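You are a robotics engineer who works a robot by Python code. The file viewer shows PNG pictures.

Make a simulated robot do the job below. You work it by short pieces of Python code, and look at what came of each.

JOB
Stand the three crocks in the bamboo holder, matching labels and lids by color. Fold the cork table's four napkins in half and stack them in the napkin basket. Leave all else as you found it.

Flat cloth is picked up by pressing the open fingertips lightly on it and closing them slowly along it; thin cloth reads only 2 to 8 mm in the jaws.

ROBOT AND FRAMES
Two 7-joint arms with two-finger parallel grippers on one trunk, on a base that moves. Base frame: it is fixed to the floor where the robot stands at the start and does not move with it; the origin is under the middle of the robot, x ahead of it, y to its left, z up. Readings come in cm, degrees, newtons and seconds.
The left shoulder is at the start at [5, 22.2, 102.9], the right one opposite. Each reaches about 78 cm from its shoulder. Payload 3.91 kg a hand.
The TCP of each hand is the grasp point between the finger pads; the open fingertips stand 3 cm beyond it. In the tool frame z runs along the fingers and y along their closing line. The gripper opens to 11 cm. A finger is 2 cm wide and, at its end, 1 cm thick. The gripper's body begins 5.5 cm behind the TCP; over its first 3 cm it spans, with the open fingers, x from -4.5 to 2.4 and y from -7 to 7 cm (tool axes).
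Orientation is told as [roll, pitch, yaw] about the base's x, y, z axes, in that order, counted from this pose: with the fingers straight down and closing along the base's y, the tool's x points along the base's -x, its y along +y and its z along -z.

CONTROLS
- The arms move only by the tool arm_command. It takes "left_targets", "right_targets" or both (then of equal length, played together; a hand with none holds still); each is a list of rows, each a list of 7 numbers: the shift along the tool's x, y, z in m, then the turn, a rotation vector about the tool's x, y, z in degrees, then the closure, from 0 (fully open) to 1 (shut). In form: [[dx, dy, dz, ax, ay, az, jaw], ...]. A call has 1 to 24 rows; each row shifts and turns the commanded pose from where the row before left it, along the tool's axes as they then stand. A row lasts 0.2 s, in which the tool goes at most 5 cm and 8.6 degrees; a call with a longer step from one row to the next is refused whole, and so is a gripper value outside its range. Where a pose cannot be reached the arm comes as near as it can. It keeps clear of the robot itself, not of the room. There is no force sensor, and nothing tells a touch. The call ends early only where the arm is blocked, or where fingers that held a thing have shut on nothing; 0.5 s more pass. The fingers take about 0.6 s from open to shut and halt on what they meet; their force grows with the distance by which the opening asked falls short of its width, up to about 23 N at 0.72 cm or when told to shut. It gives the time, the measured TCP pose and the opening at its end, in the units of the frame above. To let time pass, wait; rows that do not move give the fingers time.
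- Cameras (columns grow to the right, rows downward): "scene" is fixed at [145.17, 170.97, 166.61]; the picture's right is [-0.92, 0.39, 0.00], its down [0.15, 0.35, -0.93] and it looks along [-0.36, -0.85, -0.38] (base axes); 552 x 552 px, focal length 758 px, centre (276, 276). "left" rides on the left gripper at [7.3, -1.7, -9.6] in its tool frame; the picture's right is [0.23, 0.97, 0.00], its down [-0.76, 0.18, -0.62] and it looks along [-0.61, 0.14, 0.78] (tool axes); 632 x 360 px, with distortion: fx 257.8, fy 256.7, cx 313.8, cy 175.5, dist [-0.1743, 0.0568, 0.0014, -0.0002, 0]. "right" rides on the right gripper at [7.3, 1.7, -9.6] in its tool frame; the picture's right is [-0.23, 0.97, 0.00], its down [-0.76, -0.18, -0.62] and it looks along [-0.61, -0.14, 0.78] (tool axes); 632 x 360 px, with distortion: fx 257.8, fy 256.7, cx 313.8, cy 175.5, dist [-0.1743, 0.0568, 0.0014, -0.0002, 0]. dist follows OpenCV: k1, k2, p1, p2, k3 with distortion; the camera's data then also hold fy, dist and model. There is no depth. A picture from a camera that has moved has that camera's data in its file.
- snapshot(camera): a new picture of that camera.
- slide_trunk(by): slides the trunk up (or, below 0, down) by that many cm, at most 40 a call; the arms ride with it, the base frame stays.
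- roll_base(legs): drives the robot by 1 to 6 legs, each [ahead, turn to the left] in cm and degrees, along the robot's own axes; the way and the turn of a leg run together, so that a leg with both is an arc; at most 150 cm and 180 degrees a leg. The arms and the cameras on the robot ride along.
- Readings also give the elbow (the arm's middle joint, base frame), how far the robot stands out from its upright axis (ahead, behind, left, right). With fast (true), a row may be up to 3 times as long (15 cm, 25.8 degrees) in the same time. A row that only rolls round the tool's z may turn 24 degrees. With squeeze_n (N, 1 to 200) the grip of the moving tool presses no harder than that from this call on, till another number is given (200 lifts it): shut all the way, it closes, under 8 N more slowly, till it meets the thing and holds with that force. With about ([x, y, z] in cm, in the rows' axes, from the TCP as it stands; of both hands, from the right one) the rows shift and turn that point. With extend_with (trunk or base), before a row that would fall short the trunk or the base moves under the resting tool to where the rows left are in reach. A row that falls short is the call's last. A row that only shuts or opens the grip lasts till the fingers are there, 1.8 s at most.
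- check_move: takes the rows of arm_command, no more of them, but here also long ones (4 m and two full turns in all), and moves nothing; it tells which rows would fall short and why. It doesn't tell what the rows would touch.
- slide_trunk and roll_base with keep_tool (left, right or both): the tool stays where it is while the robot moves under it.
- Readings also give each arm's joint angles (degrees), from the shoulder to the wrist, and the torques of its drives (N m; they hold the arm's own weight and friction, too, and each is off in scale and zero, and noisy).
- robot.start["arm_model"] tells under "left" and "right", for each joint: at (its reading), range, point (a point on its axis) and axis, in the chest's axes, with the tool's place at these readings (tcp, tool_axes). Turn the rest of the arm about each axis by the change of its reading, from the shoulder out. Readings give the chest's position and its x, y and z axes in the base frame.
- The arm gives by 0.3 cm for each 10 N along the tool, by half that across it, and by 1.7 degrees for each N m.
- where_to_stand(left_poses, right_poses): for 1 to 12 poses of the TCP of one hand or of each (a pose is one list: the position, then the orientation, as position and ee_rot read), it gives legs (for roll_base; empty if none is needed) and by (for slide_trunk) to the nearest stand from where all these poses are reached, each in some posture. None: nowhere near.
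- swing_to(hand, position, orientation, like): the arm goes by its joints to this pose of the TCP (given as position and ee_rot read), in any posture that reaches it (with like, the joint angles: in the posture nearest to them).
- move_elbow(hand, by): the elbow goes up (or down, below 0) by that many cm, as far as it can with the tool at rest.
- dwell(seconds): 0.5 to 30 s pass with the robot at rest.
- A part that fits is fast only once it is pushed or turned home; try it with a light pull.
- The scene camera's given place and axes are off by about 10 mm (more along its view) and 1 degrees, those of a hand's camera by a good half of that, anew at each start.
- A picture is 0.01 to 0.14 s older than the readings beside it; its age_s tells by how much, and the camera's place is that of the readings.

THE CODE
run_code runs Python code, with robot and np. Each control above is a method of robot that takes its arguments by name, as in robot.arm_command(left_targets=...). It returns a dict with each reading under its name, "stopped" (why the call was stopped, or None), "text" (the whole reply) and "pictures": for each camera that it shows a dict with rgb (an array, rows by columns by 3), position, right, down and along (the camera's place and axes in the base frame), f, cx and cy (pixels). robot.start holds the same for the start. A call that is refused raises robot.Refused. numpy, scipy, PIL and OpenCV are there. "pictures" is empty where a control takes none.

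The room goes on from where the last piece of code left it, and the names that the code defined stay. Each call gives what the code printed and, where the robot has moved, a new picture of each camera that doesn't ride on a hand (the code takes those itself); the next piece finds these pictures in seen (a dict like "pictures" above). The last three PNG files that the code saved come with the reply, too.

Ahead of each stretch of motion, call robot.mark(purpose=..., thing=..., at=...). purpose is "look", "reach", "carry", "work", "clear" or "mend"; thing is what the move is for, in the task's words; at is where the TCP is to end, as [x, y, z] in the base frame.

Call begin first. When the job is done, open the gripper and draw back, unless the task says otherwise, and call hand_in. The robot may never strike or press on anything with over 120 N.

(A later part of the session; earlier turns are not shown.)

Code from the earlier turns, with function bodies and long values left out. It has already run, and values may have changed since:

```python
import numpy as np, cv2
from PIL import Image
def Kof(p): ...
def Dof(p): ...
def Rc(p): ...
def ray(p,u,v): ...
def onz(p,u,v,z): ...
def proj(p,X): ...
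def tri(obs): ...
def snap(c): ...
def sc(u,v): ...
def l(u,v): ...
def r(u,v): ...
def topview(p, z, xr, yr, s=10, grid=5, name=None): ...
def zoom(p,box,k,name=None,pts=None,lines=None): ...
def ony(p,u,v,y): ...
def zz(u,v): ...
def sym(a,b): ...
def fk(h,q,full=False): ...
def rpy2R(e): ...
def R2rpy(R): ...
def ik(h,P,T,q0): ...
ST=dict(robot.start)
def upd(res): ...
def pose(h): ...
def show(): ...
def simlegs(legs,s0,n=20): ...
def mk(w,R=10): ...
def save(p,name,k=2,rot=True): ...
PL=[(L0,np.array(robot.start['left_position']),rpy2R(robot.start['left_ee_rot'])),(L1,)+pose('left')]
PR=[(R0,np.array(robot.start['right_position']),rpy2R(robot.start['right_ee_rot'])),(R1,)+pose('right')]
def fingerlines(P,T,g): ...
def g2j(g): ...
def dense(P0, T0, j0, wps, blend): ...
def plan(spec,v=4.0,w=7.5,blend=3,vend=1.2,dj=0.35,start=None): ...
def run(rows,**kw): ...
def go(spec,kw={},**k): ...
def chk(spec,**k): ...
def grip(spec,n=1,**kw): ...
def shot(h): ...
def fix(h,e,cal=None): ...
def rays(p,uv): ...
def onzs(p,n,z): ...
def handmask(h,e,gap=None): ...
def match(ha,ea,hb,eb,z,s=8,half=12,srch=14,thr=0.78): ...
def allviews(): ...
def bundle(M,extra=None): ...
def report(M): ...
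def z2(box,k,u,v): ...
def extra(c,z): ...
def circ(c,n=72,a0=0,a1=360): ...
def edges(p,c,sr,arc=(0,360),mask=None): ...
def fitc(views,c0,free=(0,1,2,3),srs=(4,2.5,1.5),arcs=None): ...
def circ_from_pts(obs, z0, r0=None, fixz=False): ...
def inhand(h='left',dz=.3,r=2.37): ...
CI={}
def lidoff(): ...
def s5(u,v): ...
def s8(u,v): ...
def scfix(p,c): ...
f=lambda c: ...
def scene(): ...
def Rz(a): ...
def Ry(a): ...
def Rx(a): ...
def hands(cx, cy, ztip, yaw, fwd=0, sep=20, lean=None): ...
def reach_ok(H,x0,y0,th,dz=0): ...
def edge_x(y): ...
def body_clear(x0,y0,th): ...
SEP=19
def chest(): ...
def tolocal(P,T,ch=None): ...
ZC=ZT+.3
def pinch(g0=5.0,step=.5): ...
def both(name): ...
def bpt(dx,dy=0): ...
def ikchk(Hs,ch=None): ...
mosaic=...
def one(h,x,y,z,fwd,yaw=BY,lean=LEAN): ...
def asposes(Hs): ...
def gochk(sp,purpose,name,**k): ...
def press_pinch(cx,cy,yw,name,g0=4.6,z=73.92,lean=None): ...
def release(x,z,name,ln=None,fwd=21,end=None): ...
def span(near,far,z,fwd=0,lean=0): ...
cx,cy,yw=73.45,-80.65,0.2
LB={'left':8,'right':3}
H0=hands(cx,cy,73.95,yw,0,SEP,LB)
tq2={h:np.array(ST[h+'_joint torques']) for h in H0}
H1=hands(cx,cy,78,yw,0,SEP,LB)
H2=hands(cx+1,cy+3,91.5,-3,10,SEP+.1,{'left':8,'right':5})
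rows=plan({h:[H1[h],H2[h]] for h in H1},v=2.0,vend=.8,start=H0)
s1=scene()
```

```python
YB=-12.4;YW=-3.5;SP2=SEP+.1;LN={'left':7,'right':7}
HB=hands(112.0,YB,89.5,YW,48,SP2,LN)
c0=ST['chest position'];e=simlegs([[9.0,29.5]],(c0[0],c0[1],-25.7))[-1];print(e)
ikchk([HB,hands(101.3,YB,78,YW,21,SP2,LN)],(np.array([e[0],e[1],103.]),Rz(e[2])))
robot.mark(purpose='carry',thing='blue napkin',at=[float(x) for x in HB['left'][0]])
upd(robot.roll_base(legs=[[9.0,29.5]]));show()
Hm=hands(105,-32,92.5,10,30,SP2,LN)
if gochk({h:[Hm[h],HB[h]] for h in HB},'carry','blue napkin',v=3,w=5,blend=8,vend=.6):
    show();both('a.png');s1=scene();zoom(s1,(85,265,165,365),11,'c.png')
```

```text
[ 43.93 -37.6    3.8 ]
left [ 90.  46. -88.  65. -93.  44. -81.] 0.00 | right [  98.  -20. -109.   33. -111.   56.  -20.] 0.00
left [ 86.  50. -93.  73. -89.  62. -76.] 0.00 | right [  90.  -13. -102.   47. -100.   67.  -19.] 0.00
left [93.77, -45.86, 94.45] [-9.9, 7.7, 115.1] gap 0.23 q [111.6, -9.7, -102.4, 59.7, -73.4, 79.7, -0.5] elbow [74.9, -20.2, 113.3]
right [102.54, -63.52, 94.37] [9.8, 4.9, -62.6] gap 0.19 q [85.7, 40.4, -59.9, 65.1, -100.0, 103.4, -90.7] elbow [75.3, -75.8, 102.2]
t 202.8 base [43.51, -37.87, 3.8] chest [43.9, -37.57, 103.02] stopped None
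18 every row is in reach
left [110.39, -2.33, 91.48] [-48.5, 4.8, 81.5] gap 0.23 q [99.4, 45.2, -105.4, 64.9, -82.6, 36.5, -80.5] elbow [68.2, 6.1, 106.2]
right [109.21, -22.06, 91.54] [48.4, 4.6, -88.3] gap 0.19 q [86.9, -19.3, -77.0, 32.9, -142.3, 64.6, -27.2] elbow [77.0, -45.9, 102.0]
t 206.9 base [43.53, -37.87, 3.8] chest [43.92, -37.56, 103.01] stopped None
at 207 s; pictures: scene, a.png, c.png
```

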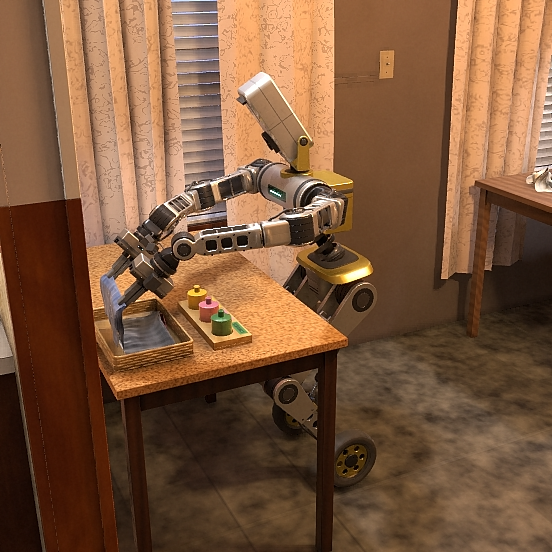

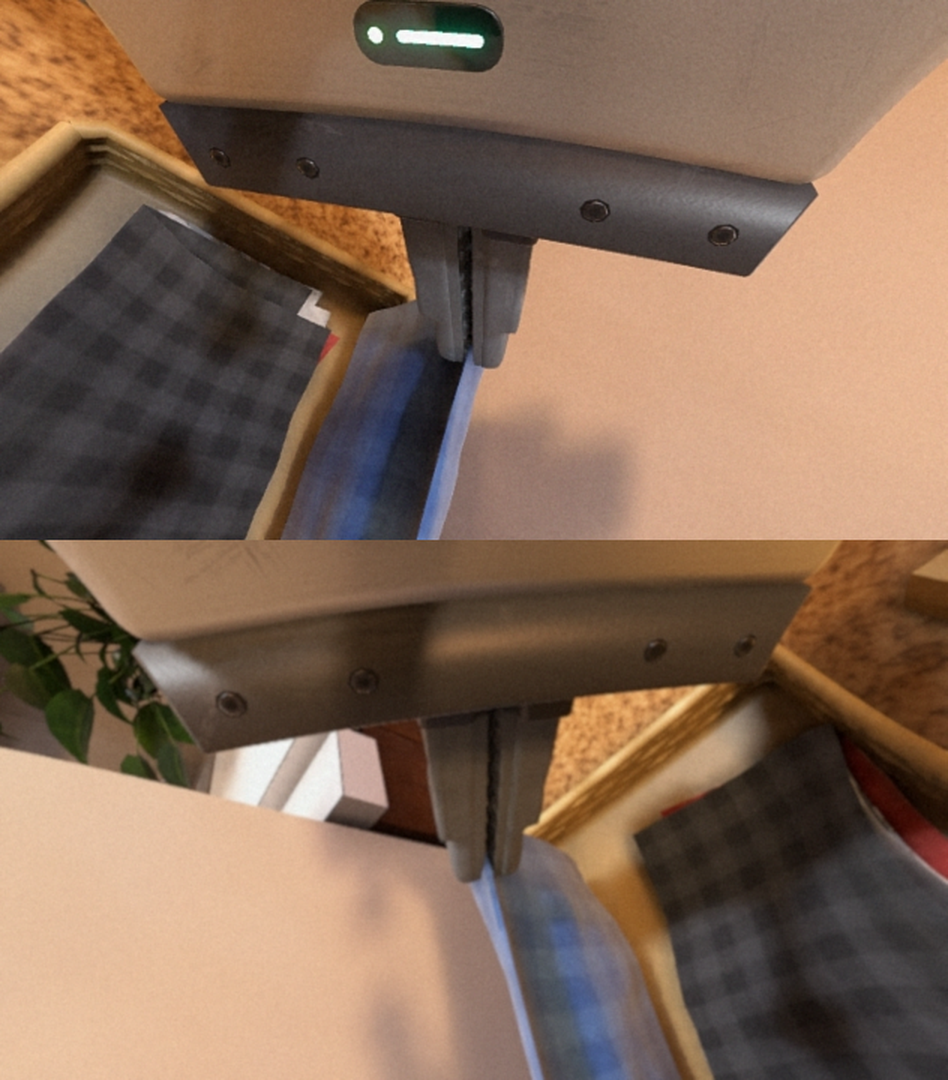

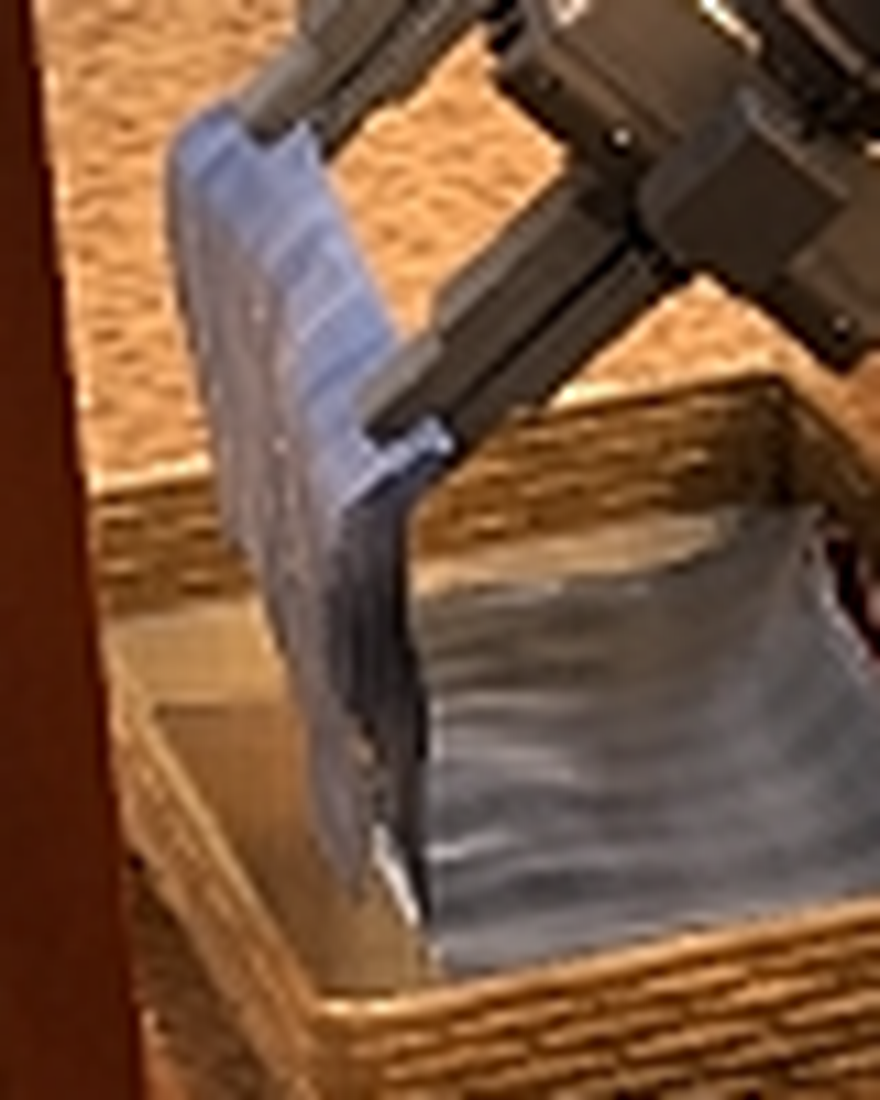

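```python
W=[hands(110.9,YB,86.8,YW,45,SP2,LN),hands(106.1,YB,82.0,YW,34,SP2,LN),hands(101.3,YB,77.6,YW,21,SP2,LN)]
if gochk({h:[w_[h] for w_ in W] for h in('left','right')},'carry','blue napkin',v=1.3,w=4,vend=.6):
    show();both('a.png');s1=scene();zoom(s1,(85,290,195,375),11,'c.png');mosaic(76,'b.png')
```

```text
13 every row is in reach
left [100.79, -2.44, 80.48] [-20.9, 6.6, 83.9] gap 0.23 q [96.1, 48.6, -110.1, 72.7, -79.4, 54.7, -77.1] elbow [67.0, 7.4, 104.6]
right [99.57, -22.24, 80.34] [20.8, 6.8, -90.9] gap 0.19 q [75.9, -13.7, -73.9, 47.0, -129.0, 79.0, -25.3] elbow [77.5, -48.7, 96.6]
t 210.2 base [43.53, -37.87, 3.8] chest [43.93, -37.58, 103.01] stopped None
at 210 s; pictures: scene, a.png, c.png, b.png
```

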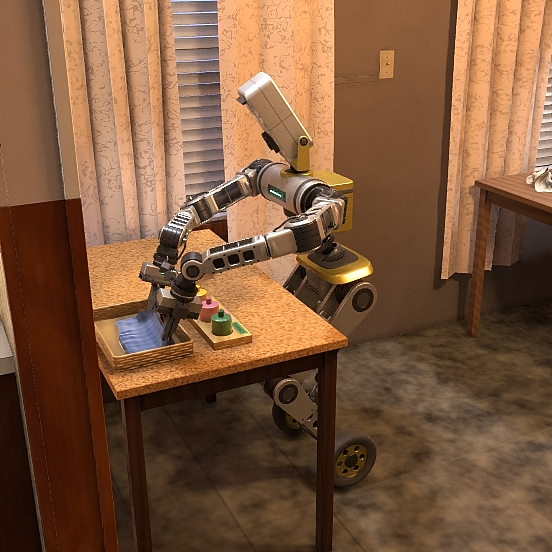

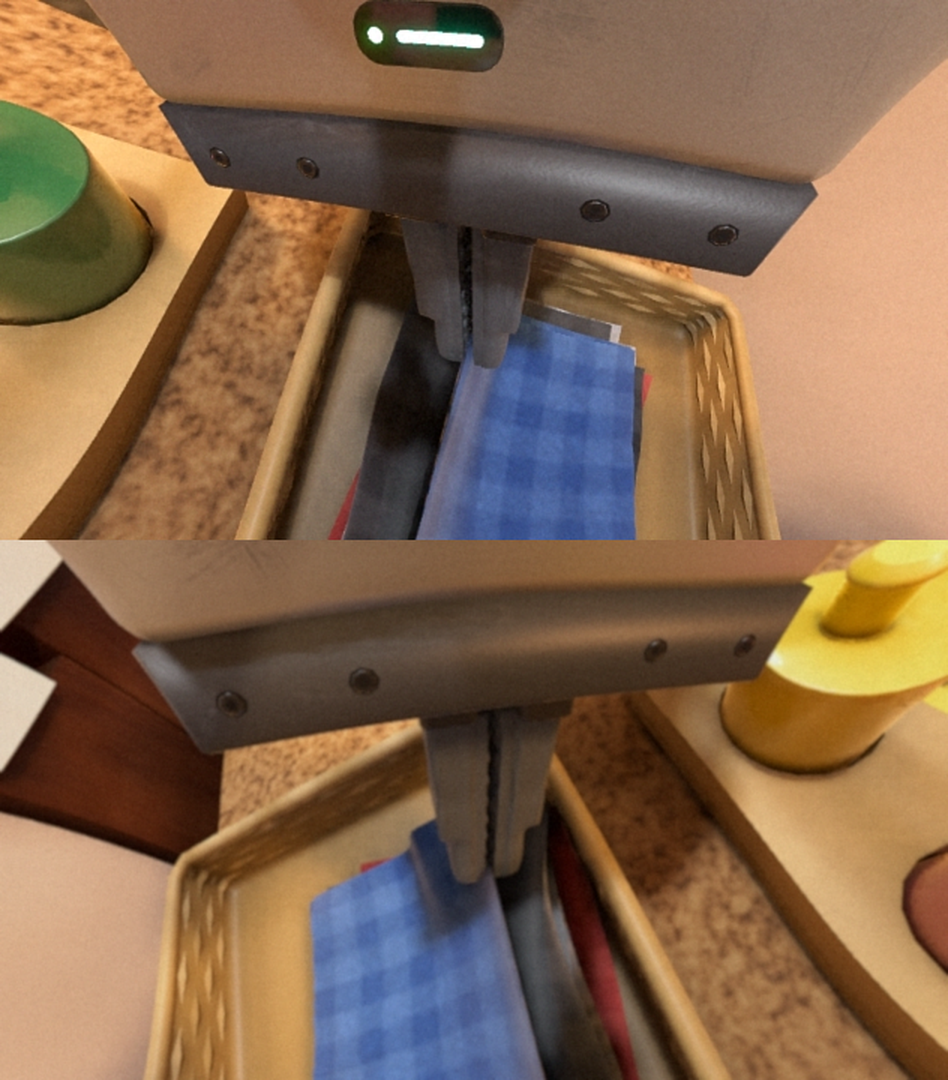

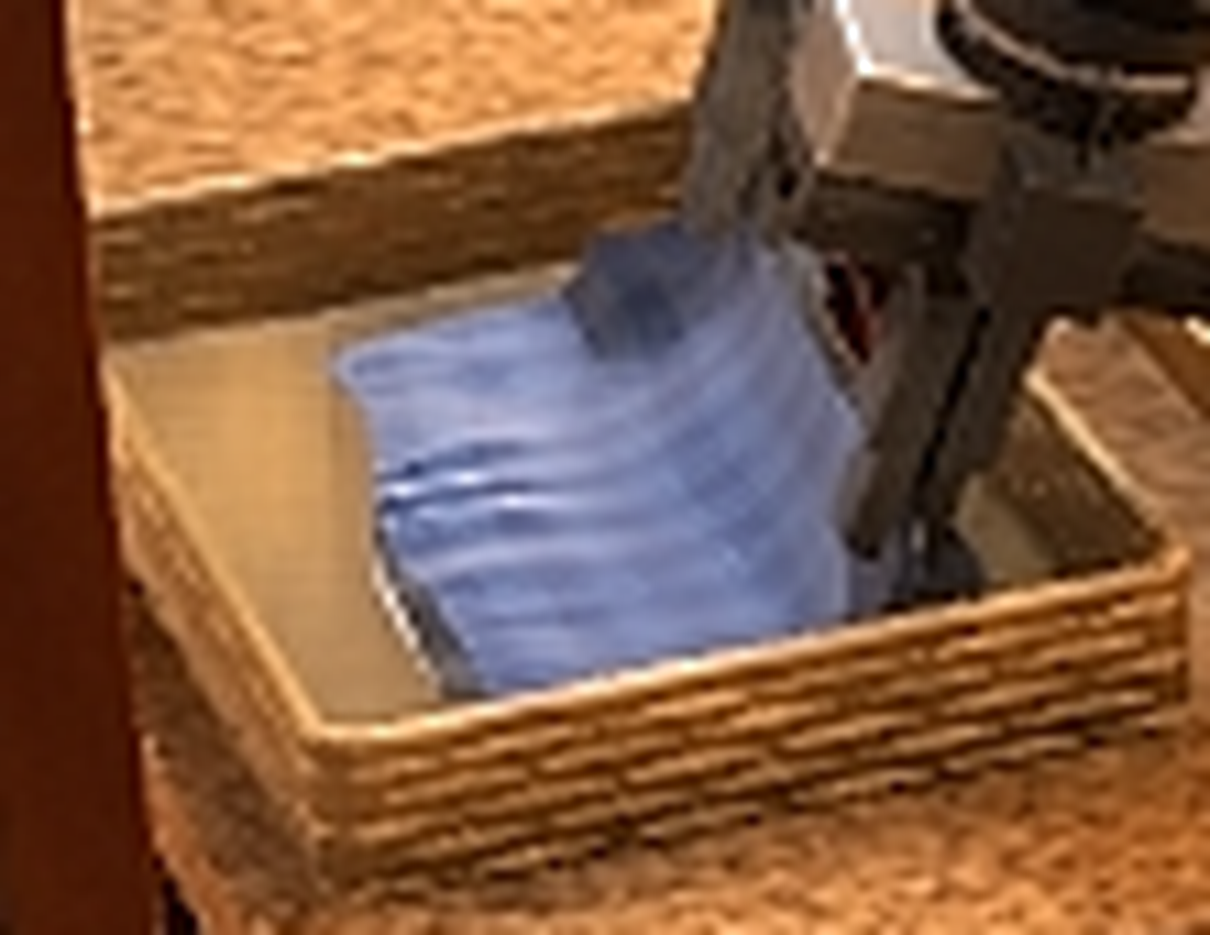

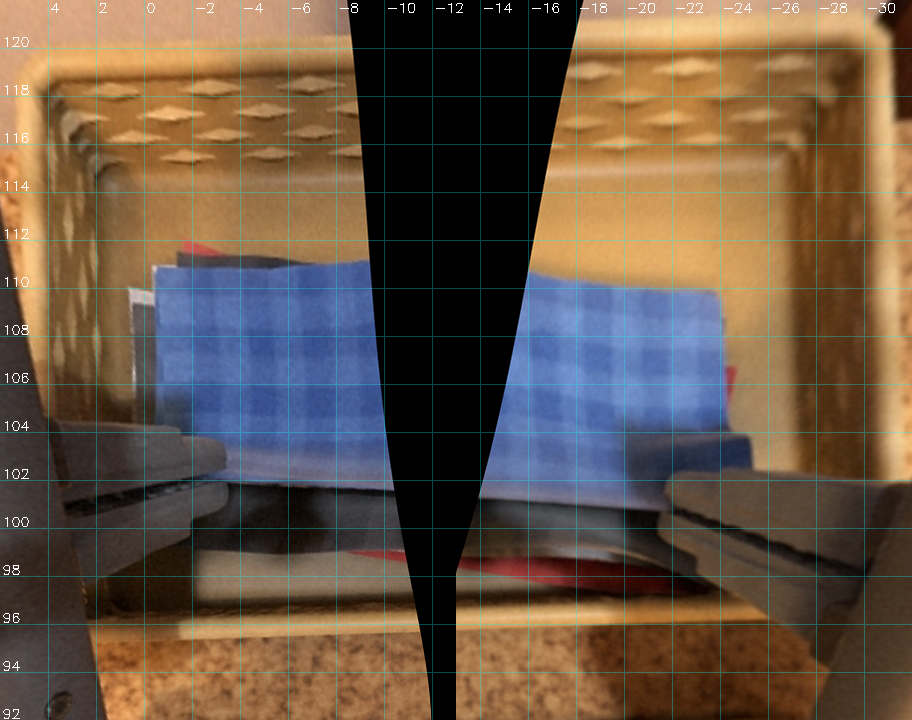

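```python
release(101.3,77.6,'blue napkin',LN,end=hands(100.3,YB-1,89,0,8,SEP+2))
shot('left');shot('right');both('a.png');s1=scene();zoom(s1,(85,290,195,375),11,'c.png');mosaic(76,'b.png')
```

```text
left [99.81, -2.45, 91.88] [-8.5, 8.8, 88.5] gap 4.6 q [107.4, 42.2, -107.9, 60.7, -69.0, 81.1, -78.6] elbow [68.6, 5.0, 109.4]
right [99.85, -24.29, 91.96] [8.3, 8.8, -88.7] gap 4.71 q [90.3, -16.2, -62.8, 33.0, -113.6, 92.6, -40.7] elbow [77.8, -47.6, 104.0]
t 213.7 base [43.53, -37.87, 3.8] chest [43.93, -37.57, 102.96] stopped None
at 214 s; pictures: scene, a.png, c.png, b.png
```

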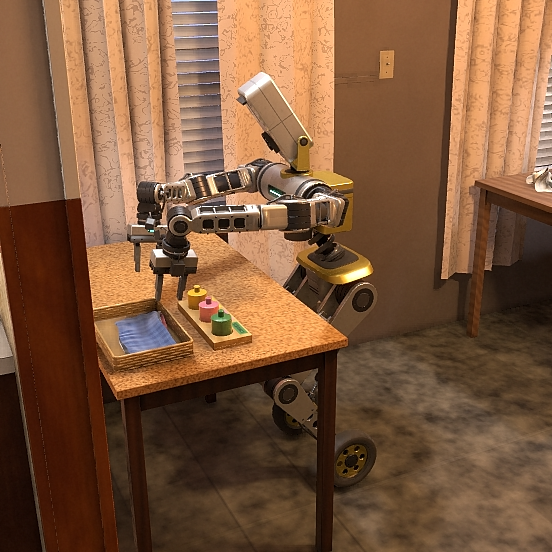

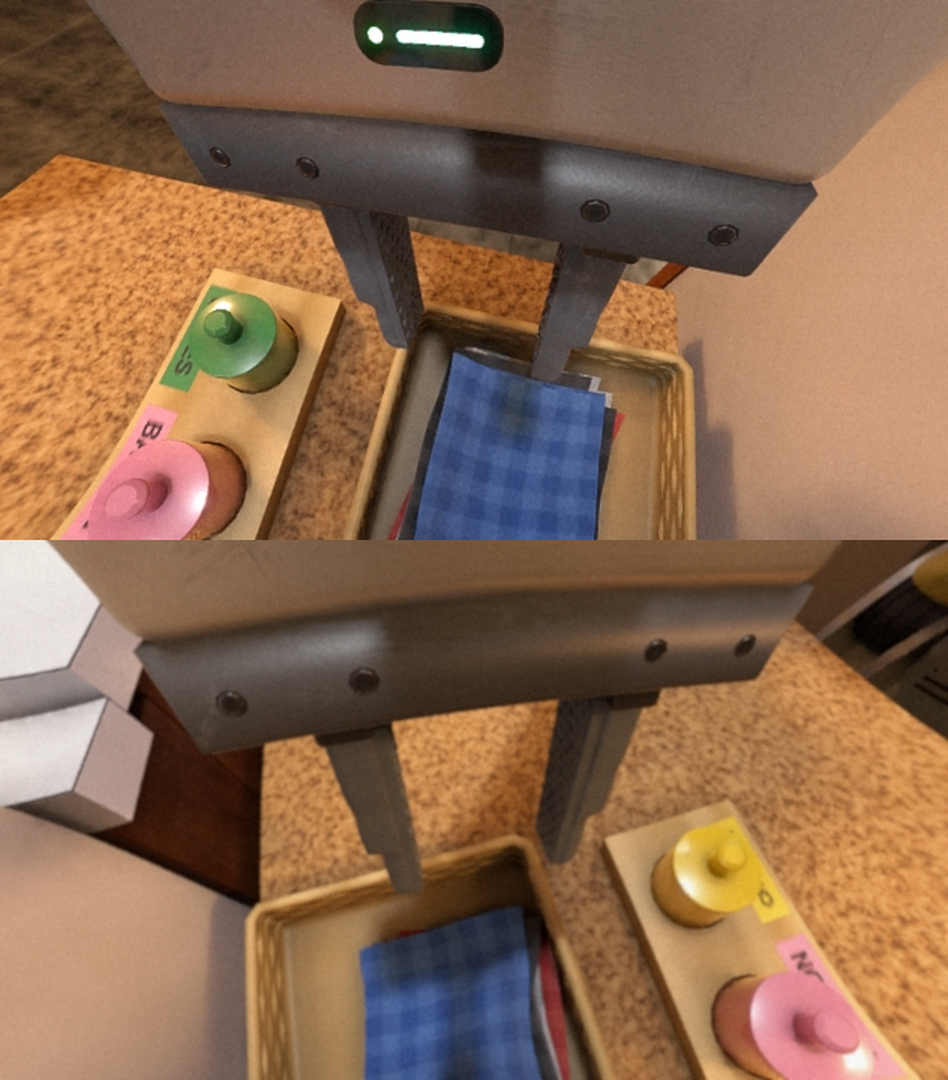

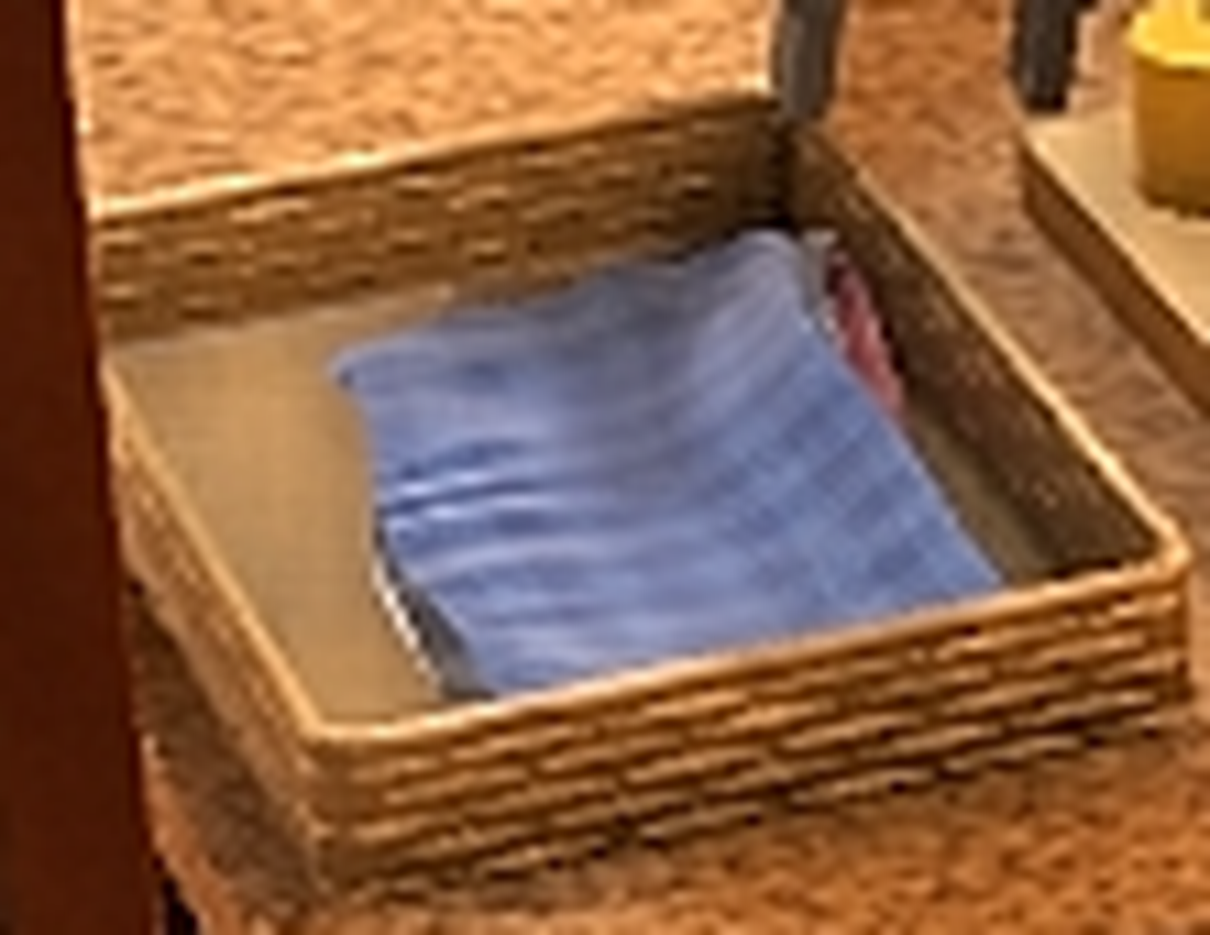

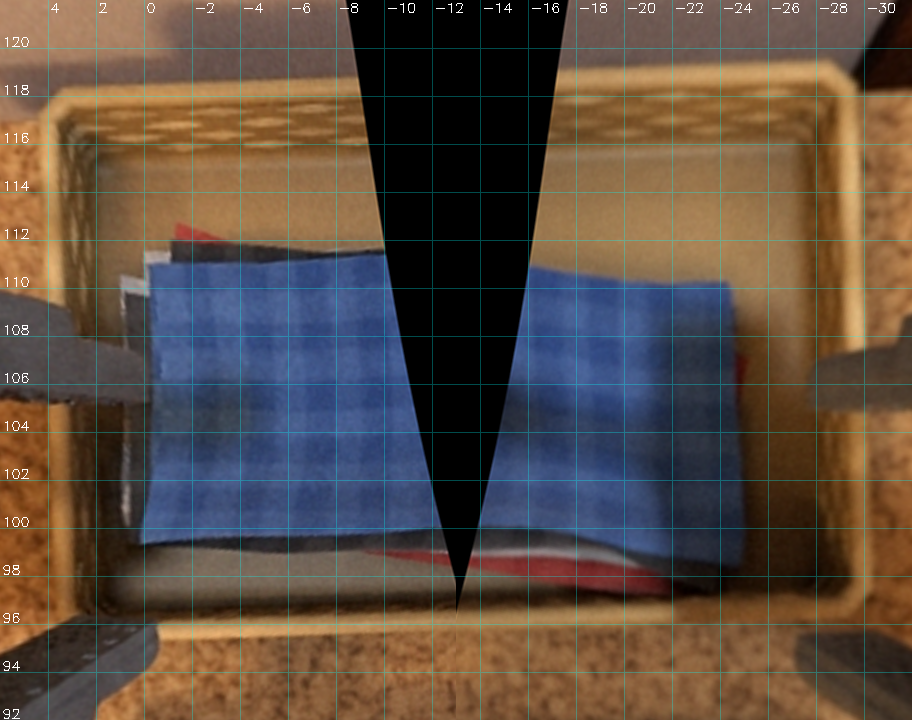

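```python
lq=fix('left',PL[-1]);rq=fix('right',PR[-1])
for k,vs in(('green',[lq]),('pink',[lq,rq]),('yellow',[rq])): print(k,fitc(vs,[*CI[k][:2],80.45,2.78],free=(0,1,2),srs=(2,1.2)),'crock',CI[k][:3])
acc=np.mean([snap('right')['rgb'].astype(float) for i in range(5)],0);q=dict(rq);q['rgb']=np.clip((acc/255)**.7*255,0,255).astype(np.uint8)
Image.fromarray(zoom(q,(245,10,425,140),7)[::-1,::-1]).save('a.png')
acc=np.mean([snap('scene')['rgb'].astype(float) for i in range(5)],0).astype(np.uint8);q=dict(s1);q['rgb']=acc
zoom(q,(90,275,260,380),8,'b.png');
```

```text
green (array([85.92, -3.91, 80.44,  2.78]), 0.021, 49) crock [85.81 -3.76 80.11]
pink (array([ 86.24, -13.34,  80.57,   2.78]), 0.02, 76) crock [ 86.14 -13.21  80.11]
yellow (array([ 86.57, -22.72,  80.51,   2.78]), 0.022, 55) crock [ 86.48 -22.69  80.12]
at 214 s; pictures: a.png, b.png
```

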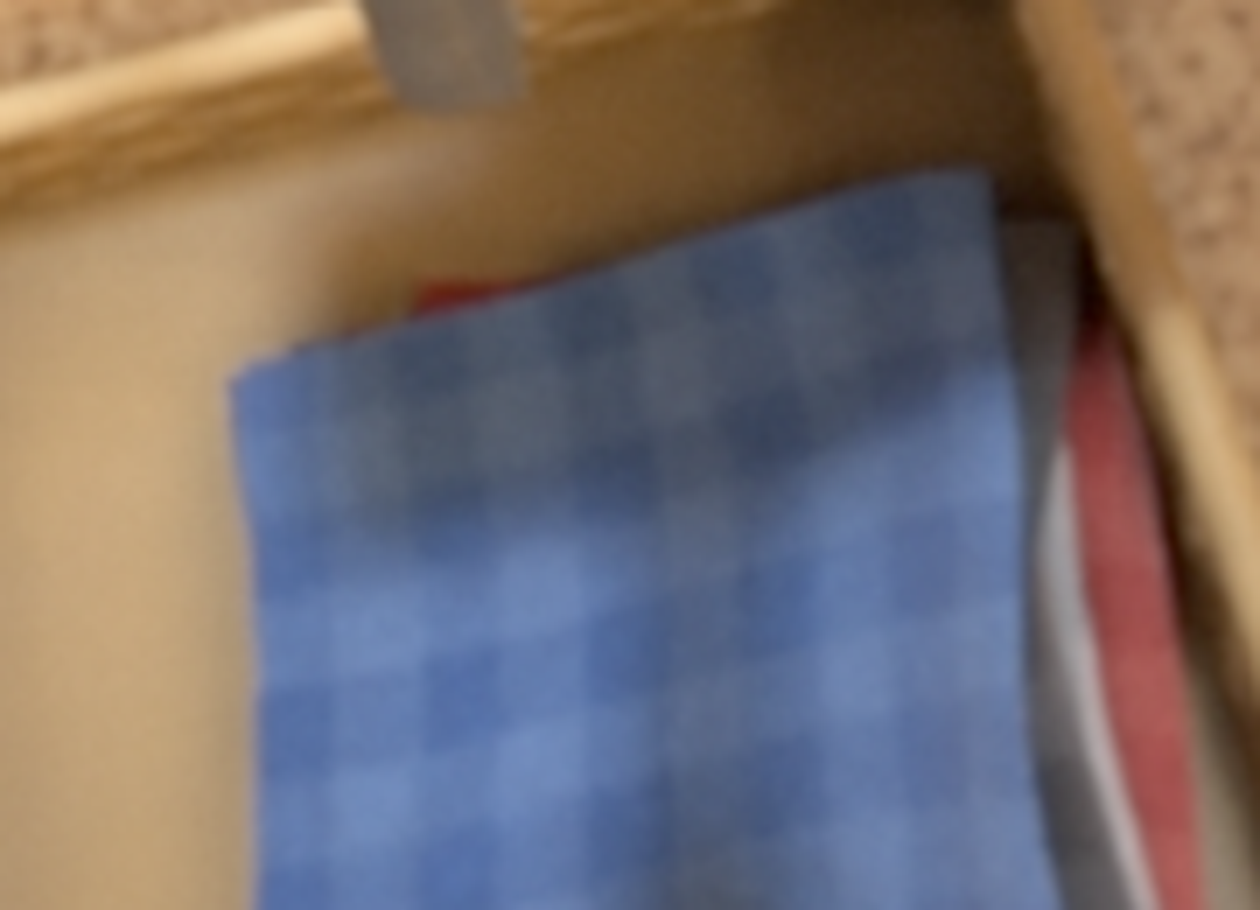

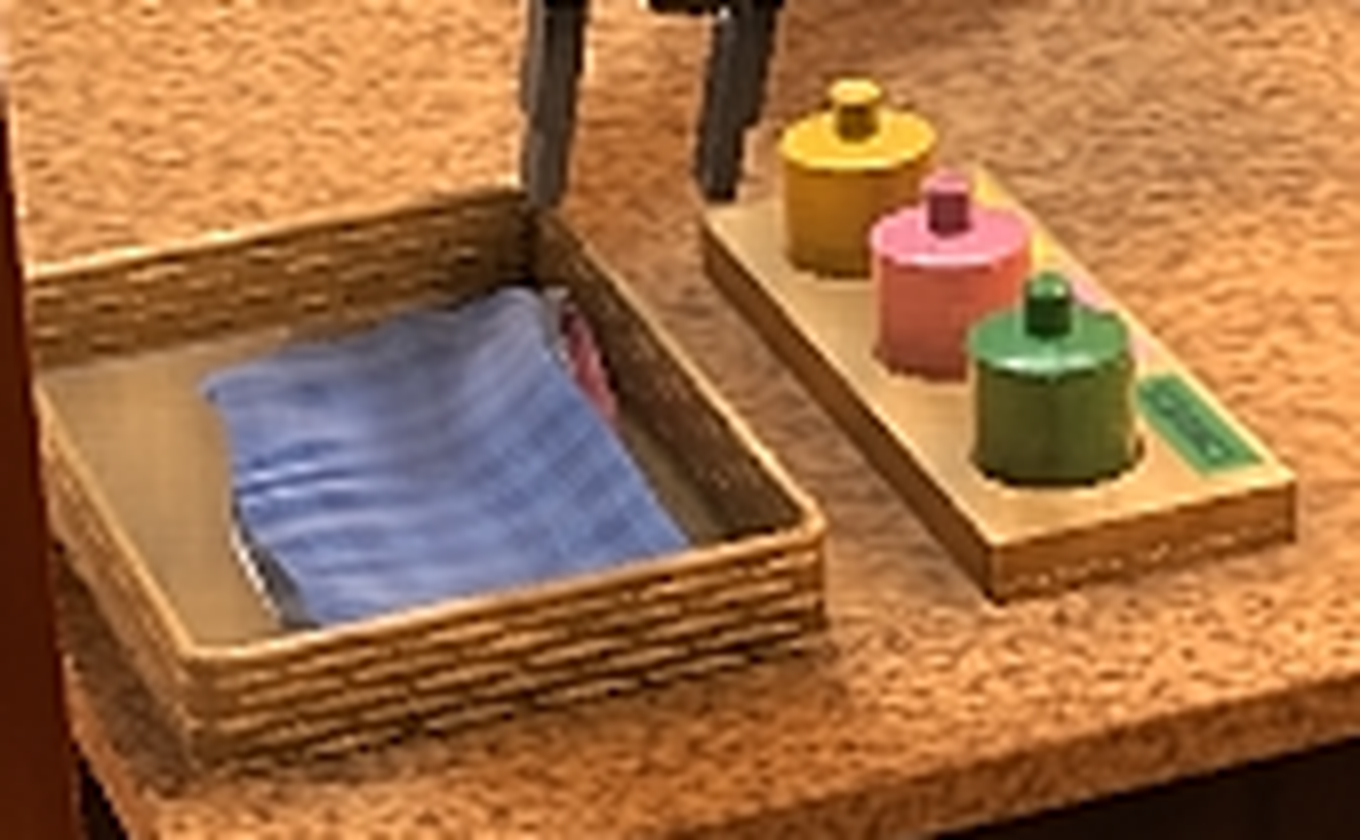

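```python
E=hands(84,-24,98,0,0,30)
gochk({h:[E[h]+(0.0,)] for h in E},'clear','napkin basket');show()
s1=scene();zoom(s1,(80,225,360,400),5,'a.png');
```

```text
8 every row is in reach
left [83.98, -8.42, 101.06] [0.2, 9.1, 90.1] gap 10.98 q [126.6, 57.1, -106.2, 98.0, -61.2, 96.6, -52.1] elbow [60.4, 9.81, 113.1]
right [84.01, -39.47, 100.99] [0.2, 9.0, -90.1] gap 10.98 q [101.6, 25.4, -72.0, 98.8, -74.2, 101.7, -8.0] elbow [78.1, -68.6, 109.1]
t 215.8 base [43.53, -37.87, 3.8] chest [43.94, -37.57, 102.95] stopped None
at 216 s; pictures: scene, a.png
```

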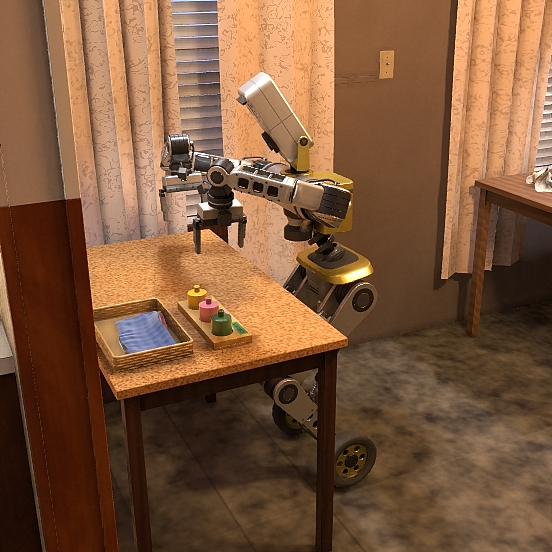

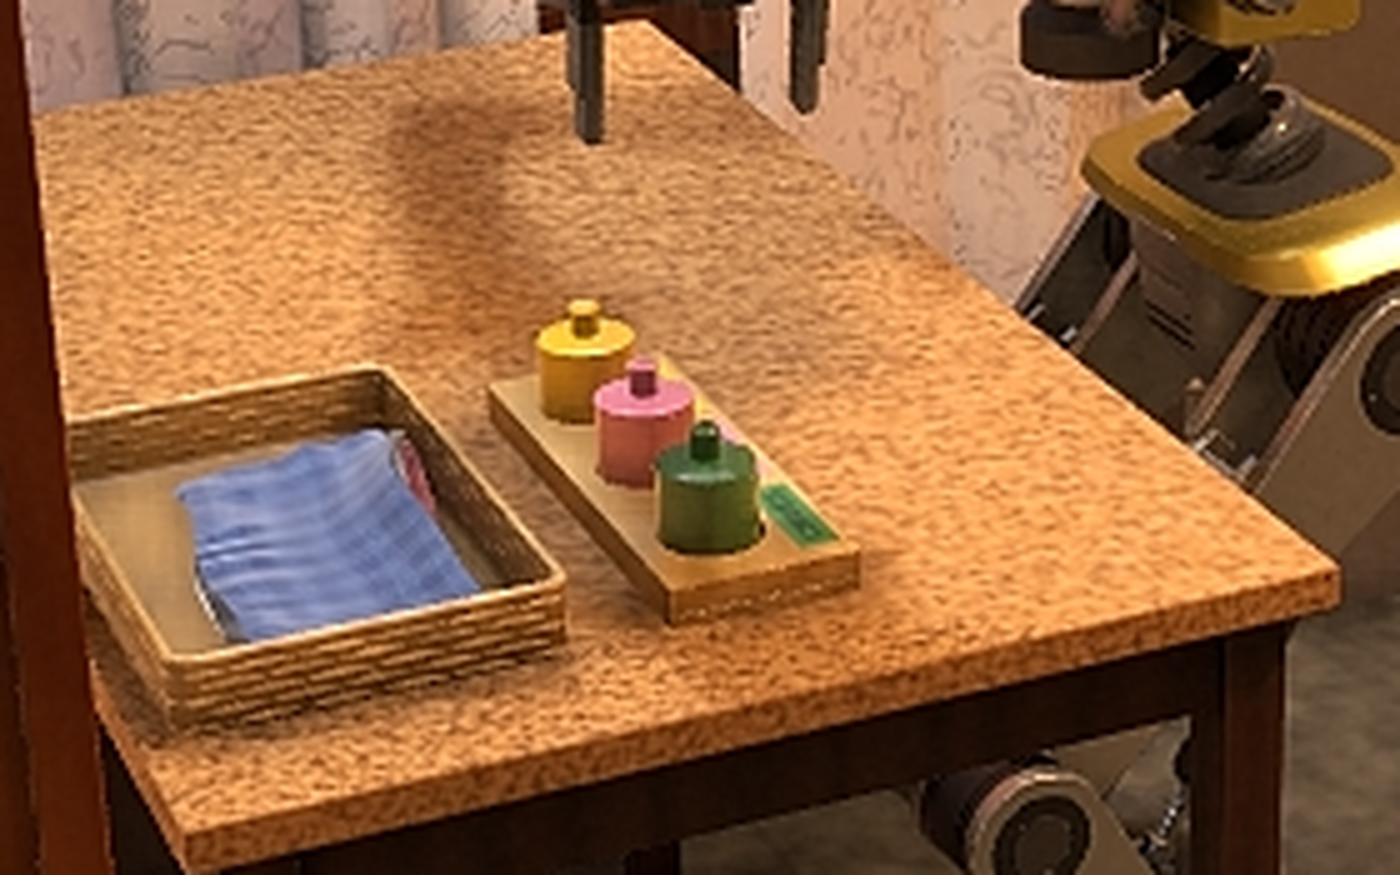

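Request:
hand_in()

```text
Handed in.
```

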